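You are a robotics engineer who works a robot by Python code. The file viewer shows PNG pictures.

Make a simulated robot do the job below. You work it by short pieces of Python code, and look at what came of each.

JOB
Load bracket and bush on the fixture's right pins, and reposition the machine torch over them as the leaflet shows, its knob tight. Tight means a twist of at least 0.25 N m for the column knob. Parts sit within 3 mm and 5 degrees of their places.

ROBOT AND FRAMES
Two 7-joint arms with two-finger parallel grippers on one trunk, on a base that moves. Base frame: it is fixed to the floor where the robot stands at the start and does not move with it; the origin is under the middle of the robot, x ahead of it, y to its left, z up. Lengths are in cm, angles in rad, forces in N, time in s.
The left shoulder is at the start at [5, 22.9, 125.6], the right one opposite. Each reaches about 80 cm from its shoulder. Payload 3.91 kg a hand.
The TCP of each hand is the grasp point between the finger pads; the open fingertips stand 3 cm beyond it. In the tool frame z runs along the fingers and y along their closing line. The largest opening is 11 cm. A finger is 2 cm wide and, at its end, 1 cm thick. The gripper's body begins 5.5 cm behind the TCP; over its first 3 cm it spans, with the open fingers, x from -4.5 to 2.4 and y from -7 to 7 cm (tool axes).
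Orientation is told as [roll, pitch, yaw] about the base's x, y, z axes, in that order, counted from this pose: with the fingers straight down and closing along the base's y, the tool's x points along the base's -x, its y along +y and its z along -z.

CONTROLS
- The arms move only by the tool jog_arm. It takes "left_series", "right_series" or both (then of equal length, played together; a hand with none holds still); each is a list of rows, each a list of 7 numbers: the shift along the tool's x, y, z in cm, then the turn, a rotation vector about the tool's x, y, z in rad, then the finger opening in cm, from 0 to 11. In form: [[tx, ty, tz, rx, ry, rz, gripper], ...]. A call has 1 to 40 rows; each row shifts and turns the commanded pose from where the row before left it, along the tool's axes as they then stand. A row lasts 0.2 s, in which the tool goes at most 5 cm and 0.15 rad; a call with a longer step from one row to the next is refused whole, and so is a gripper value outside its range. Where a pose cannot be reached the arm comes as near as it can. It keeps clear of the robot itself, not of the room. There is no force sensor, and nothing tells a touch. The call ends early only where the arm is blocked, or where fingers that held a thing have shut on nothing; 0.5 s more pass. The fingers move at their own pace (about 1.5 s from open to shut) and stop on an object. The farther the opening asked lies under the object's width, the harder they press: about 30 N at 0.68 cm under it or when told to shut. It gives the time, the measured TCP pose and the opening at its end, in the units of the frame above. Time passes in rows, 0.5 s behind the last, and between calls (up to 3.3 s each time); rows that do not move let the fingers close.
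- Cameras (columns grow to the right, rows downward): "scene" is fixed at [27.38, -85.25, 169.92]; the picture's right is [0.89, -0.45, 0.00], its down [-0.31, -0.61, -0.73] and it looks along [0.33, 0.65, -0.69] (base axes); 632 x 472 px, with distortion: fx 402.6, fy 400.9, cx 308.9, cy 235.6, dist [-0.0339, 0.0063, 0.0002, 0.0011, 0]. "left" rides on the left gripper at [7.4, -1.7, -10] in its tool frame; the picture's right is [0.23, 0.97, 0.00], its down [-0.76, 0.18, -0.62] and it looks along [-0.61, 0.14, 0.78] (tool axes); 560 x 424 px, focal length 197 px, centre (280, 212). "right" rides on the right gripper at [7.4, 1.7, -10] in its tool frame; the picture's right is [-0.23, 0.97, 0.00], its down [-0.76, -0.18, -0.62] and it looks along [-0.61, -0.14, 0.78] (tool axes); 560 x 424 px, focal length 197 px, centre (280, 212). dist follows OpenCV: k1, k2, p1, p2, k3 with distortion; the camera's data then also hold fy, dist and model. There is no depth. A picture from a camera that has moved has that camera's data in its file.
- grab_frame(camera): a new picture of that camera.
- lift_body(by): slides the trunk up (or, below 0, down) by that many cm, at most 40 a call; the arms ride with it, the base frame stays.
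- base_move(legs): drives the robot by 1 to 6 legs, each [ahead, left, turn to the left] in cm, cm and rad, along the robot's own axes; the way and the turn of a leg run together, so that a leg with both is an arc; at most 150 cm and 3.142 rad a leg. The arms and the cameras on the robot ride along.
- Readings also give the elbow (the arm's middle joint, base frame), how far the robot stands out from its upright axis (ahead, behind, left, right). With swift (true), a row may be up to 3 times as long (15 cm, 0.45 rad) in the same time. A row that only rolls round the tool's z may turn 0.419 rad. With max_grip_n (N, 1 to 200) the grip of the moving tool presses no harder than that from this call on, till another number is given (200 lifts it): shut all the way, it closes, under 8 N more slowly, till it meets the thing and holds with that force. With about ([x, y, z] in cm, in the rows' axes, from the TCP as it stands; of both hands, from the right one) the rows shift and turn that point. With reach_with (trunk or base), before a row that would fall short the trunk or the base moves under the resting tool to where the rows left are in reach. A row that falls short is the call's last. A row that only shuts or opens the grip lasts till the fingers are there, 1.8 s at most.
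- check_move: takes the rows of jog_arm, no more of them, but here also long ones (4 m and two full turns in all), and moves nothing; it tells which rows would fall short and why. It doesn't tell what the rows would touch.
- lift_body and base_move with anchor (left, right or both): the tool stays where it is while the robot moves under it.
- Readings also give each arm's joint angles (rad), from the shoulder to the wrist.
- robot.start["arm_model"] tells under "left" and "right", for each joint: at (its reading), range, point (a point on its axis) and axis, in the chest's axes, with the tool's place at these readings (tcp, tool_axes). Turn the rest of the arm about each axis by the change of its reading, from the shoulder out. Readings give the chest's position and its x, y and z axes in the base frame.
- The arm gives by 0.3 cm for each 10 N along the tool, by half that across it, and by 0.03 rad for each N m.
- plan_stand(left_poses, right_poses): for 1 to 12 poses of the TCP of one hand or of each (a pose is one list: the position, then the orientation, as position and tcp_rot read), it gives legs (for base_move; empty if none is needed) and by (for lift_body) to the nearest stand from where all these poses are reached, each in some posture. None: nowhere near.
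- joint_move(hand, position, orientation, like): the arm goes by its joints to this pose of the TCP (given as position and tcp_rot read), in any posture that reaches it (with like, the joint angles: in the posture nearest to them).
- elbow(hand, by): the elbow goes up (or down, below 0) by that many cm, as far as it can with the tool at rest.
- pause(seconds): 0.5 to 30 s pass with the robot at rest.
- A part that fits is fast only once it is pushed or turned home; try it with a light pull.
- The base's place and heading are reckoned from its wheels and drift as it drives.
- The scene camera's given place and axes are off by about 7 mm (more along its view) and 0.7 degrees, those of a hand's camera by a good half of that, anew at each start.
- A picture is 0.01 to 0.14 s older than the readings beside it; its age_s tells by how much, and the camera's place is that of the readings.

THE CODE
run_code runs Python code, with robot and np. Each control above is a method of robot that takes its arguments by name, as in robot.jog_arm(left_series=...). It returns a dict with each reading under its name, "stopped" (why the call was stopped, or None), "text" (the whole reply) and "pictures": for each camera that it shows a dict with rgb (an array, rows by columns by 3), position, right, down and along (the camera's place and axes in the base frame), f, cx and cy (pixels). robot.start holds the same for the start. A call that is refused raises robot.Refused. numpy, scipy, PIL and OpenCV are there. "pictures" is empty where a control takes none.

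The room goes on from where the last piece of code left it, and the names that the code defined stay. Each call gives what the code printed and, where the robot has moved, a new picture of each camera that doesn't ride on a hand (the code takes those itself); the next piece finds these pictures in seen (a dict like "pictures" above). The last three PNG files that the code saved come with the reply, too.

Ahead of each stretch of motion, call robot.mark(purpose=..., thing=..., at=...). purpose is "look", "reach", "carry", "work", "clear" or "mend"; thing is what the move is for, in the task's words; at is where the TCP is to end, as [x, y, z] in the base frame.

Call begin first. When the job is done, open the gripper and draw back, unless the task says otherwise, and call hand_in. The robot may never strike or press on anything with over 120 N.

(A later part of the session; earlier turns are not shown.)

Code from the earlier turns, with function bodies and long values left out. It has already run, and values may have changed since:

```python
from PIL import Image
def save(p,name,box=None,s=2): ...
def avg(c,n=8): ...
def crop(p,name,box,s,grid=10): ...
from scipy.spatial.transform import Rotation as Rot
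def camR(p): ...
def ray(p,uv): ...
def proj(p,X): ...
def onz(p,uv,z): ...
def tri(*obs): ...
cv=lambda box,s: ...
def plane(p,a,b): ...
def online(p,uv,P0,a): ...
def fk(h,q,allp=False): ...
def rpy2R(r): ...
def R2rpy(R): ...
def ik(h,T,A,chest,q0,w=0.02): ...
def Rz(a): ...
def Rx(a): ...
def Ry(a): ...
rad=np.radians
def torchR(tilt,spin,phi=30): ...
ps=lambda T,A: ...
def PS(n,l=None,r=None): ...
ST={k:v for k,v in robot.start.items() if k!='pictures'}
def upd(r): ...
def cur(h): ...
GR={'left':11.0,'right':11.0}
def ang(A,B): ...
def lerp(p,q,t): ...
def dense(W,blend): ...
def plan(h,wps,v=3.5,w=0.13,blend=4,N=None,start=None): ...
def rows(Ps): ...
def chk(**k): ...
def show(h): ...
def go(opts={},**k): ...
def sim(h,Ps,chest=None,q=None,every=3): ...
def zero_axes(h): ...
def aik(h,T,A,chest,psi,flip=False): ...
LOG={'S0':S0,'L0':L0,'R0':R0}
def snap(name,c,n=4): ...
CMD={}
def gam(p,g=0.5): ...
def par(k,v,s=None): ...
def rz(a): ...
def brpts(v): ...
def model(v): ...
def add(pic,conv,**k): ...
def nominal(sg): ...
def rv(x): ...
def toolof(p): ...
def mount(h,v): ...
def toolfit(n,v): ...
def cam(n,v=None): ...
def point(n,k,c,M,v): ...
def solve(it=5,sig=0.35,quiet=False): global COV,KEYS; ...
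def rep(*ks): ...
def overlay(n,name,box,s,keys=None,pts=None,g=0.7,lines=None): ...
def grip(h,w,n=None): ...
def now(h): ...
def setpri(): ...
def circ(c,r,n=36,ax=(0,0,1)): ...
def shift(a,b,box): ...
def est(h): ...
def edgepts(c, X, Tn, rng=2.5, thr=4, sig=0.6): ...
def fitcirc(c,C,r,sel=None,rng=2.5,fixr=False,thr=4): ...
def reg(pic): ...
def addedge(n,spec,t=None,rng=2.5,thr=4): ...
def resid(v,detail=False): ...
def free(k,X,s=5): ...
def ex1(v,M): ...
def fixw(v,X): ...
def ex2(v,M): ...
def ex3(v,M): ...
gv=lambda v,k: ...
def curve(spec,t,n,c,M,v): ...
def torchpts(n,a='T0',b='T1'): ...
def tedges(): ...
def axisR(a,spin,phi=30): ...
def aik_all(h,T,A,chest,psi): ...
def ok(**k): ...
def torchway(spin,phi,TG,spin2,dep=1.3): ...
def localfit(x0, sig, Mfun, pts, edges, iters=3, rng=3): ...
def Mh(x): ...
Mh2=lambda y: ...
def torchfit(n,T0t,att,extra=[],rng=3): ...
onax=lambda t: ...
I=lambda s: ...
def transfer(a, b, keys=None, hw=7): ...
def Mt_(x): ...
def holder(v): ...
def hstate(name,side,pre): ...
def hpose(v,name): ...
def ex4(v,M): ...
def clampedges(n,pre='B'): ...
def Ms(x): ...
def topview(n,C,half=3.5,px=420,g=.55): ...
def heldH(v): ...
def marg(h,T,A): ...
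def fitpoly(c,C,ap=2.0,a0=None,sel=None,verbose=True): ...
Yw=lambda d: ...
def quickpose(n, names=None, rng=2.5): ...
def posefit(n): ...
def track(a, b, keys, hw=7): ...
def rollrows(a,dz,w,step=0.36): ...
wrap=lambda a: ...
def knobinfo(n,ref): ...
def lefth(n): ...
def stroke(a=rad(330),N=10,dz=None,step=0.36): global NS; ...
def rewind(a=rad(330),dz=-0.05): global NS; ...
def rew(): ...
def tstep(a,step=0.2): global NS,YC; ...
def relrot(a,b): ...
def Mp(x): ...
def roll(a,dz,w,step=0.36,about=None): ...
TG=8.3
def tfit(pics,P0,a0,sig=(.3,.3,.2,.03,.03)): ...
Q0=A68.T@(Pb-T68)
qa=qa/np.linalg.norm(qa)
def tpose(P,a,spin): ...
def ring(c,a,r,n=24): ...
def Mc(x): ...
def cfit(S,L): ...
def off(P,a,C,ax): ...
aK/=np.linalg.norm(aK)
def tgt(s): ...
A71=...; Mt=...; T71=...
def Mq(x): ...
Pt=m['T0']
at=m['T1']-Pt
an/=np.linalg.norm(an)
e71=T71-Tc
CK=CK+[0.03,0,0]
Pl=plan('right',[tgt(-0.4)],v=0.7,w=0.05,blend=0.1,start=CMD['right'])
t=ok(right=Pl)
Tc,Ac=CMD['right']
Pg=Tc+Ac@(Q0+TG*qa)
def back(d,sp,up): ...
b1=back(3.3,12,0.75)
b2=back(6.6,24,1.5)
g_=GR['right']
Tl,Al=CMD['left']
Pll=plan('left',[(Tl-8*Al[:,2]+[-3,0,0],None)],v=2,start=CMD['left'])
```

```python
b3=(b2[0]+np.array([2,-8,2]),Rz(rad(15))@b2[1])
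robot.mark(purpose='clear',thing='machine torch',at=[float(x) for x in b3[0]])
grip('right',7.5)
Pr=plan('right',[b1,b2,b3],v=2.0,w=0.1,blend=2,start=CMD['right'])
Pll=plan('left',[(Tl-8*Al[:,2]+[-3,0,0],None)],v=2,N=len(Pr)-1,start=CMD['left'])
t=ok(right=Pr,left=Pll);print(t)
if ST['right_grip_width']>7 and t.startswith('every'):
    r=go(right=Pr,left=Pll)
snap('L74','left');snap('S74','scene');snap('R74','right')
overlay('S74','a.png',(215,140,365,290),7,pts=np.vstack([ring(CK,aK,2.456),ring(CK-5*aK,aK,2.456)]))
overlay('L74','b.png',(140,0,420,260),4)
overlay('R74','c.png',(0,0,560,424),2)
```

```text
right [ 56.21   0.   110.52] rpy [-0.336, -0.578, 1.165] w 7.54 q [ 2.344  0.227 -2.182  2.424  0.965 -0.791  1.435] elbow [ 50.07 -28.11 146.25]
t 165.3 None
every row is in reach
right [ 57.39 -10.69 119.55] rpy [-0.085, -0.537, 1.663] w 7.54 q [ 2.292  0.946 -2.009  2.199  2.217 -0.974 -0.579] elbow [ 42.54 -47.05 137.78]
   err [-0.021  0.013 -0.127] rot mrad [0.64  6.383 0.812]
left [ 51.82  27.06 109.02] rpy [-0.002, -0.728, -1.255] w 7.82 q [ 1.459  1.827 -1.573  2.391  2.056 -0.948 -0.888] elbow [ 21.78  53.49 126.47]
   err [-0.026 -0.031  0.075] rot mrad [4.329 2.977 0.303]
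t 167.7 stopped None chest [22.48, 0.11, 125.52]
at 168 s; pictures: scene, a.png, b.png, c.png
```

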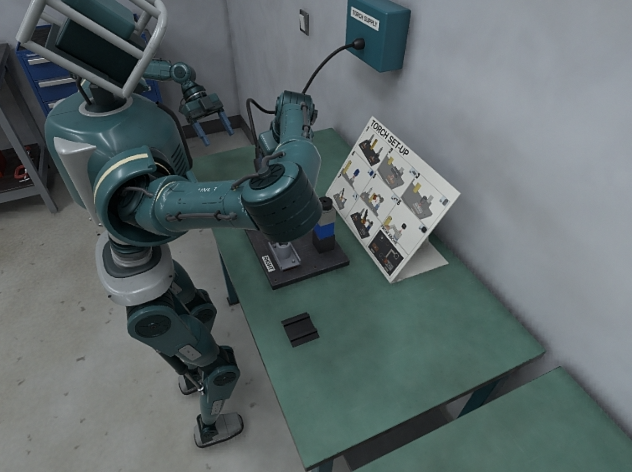

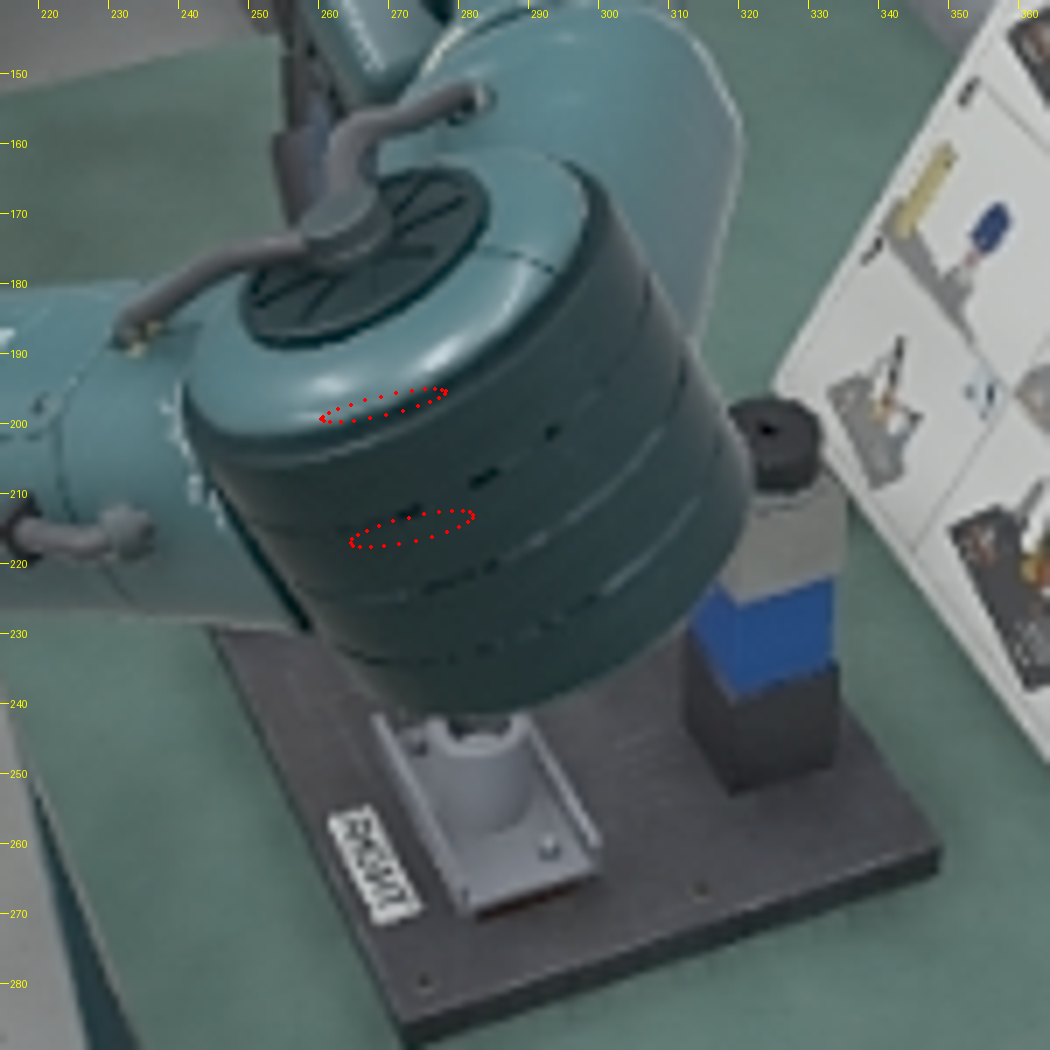

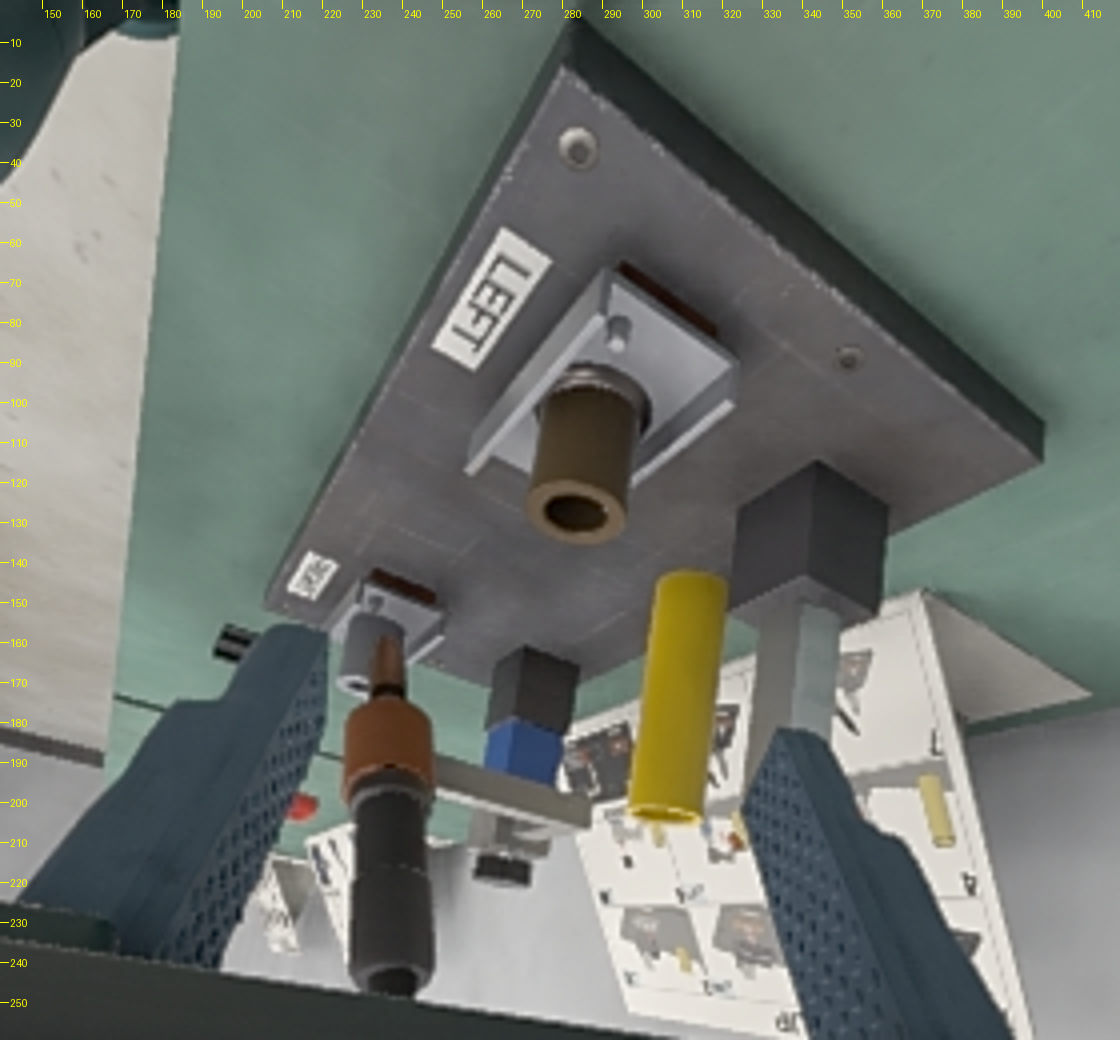

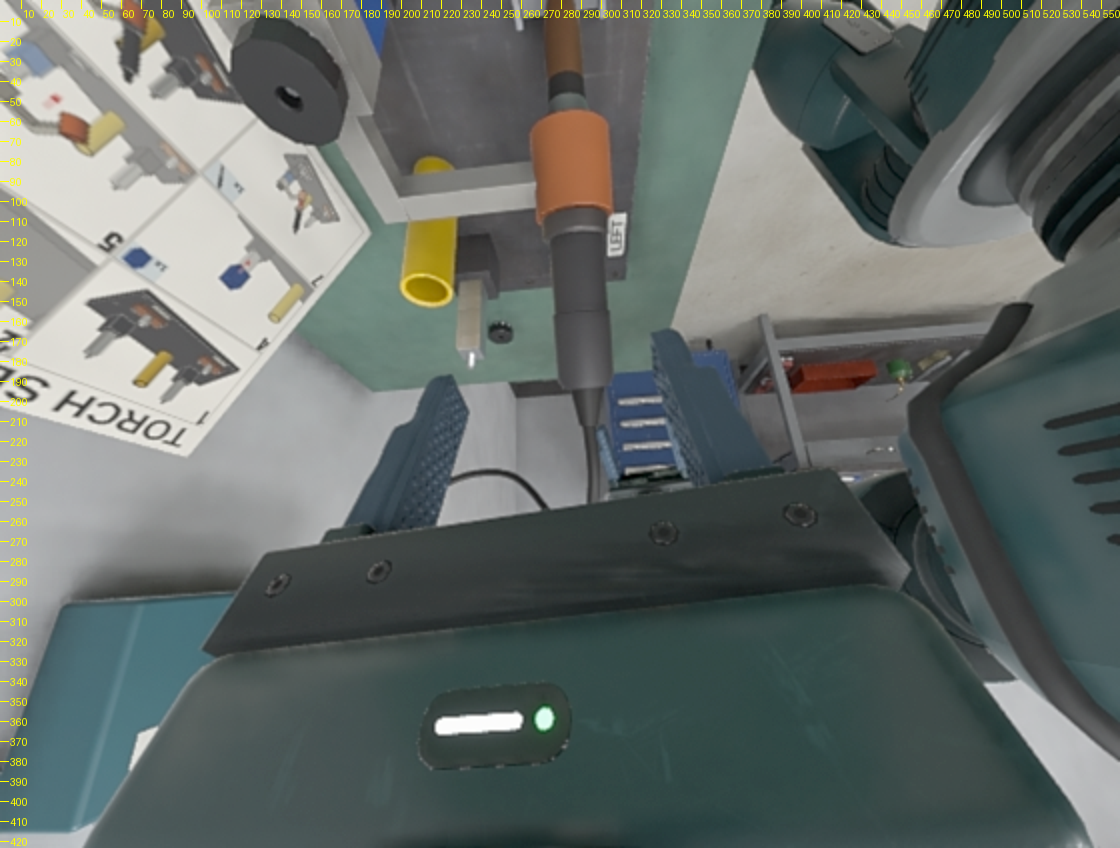

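```python
Pf,af=tfit({'R74':[('r_g',1.8,5.5),('r_h',6.5,10),('r_n',-10.5,-7.5),('col',0,0),('step',0,0)],'L74':[('r_g',2,5.5),('r_h',6.5,10),('r_n',-10.5,-8.5),('col',0,0)]},CK,aK)
print(Pf-CK,af,np.degrees(np.arccos(af@aK)))
S=[k for k in LOG if LOG[k]['cam']=='scene'];print(S[:4])
a=np.array(robot.start['pictures']['scene']['rgb']);b=np.array(LOG['S73']['rgb']);c=np.array(LOG['S74']['rgb'])
im=np.hstack([x[100:400,190:480] for x in (a,b,c)]).astype(np.uint8);Image.fromarray(im).resize((1740,600),Image.LANCZOS).save('a.png')
overlay('R74','b.png',(240,0,340,140),7)
snap('S75','scene',12);overlay('S75','c.png',(320,110,465,290),6)
```

```text
fit [-0.0182, 0.2361, -0.1903, -0.0029, 0.0132] sd [0.0086, 0.0321, 0.0325, 0.0011, 0.0069] med 0.15 max 1.61 75
[-0.018  0.236 -0.19 ] [0.032 0.513 0.858] 0.6723285717077607
['S0', 'S1', 'S2', 'S3']
at 168 s; pictures: a.png, b.png, c.png
```

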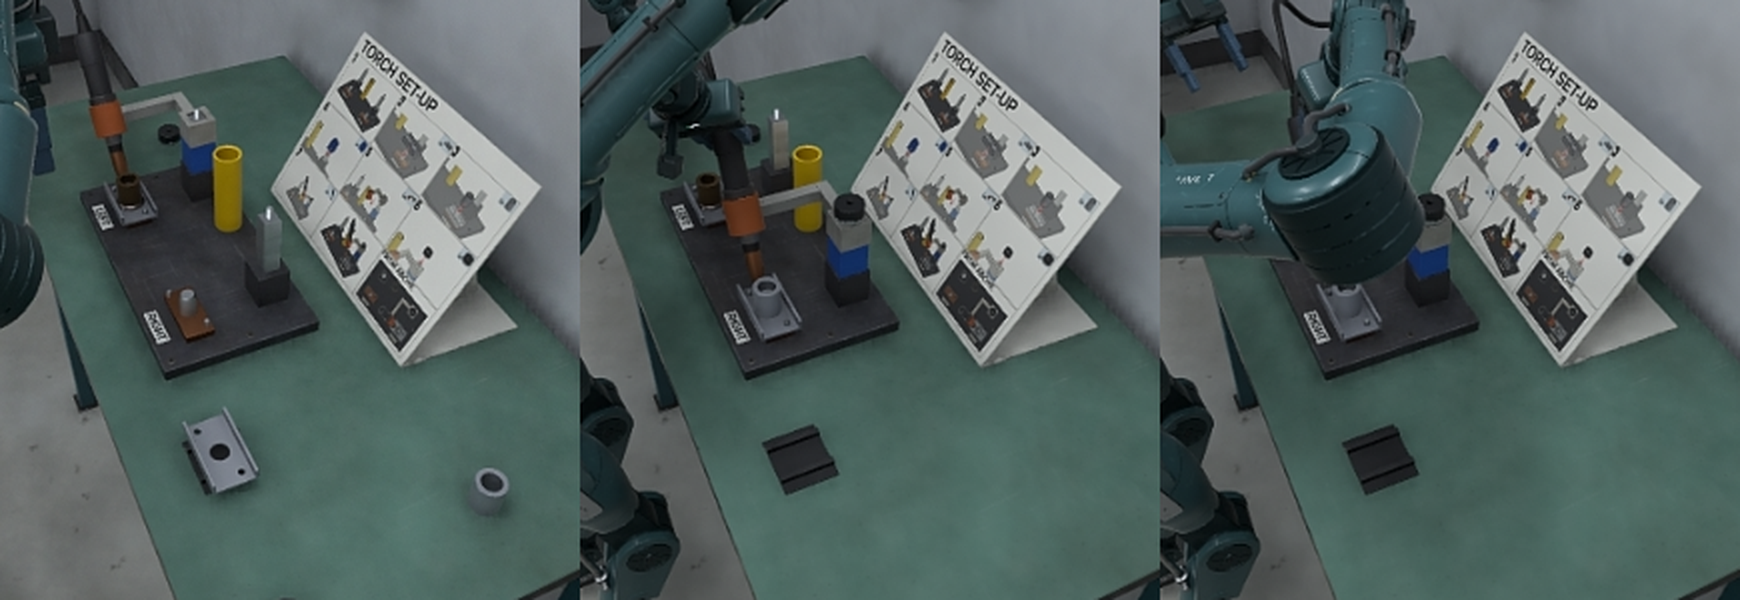

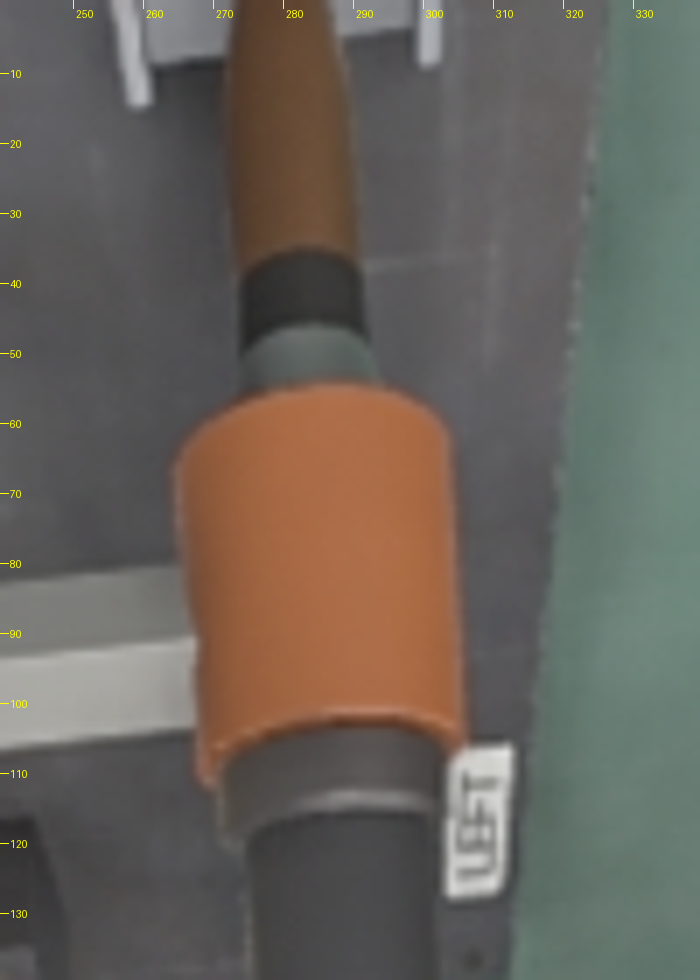

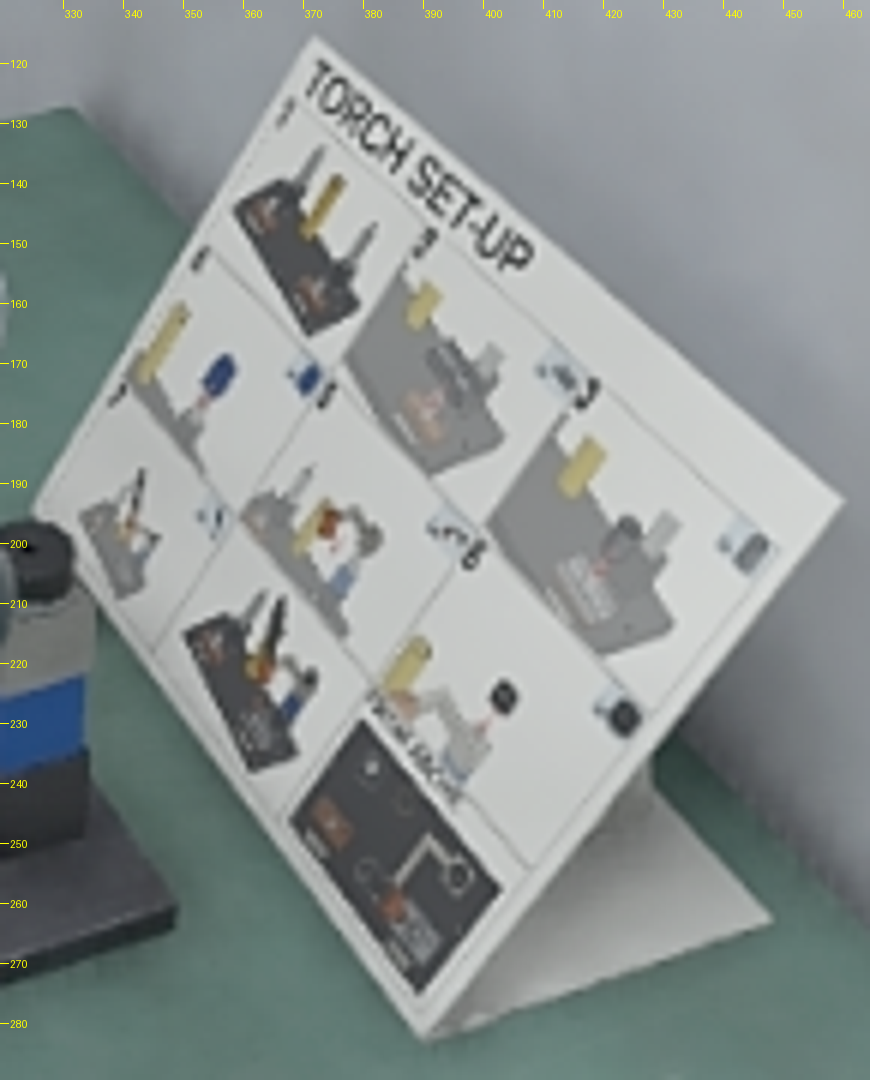

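Request:
hand_in()

```text
Handed in.
```

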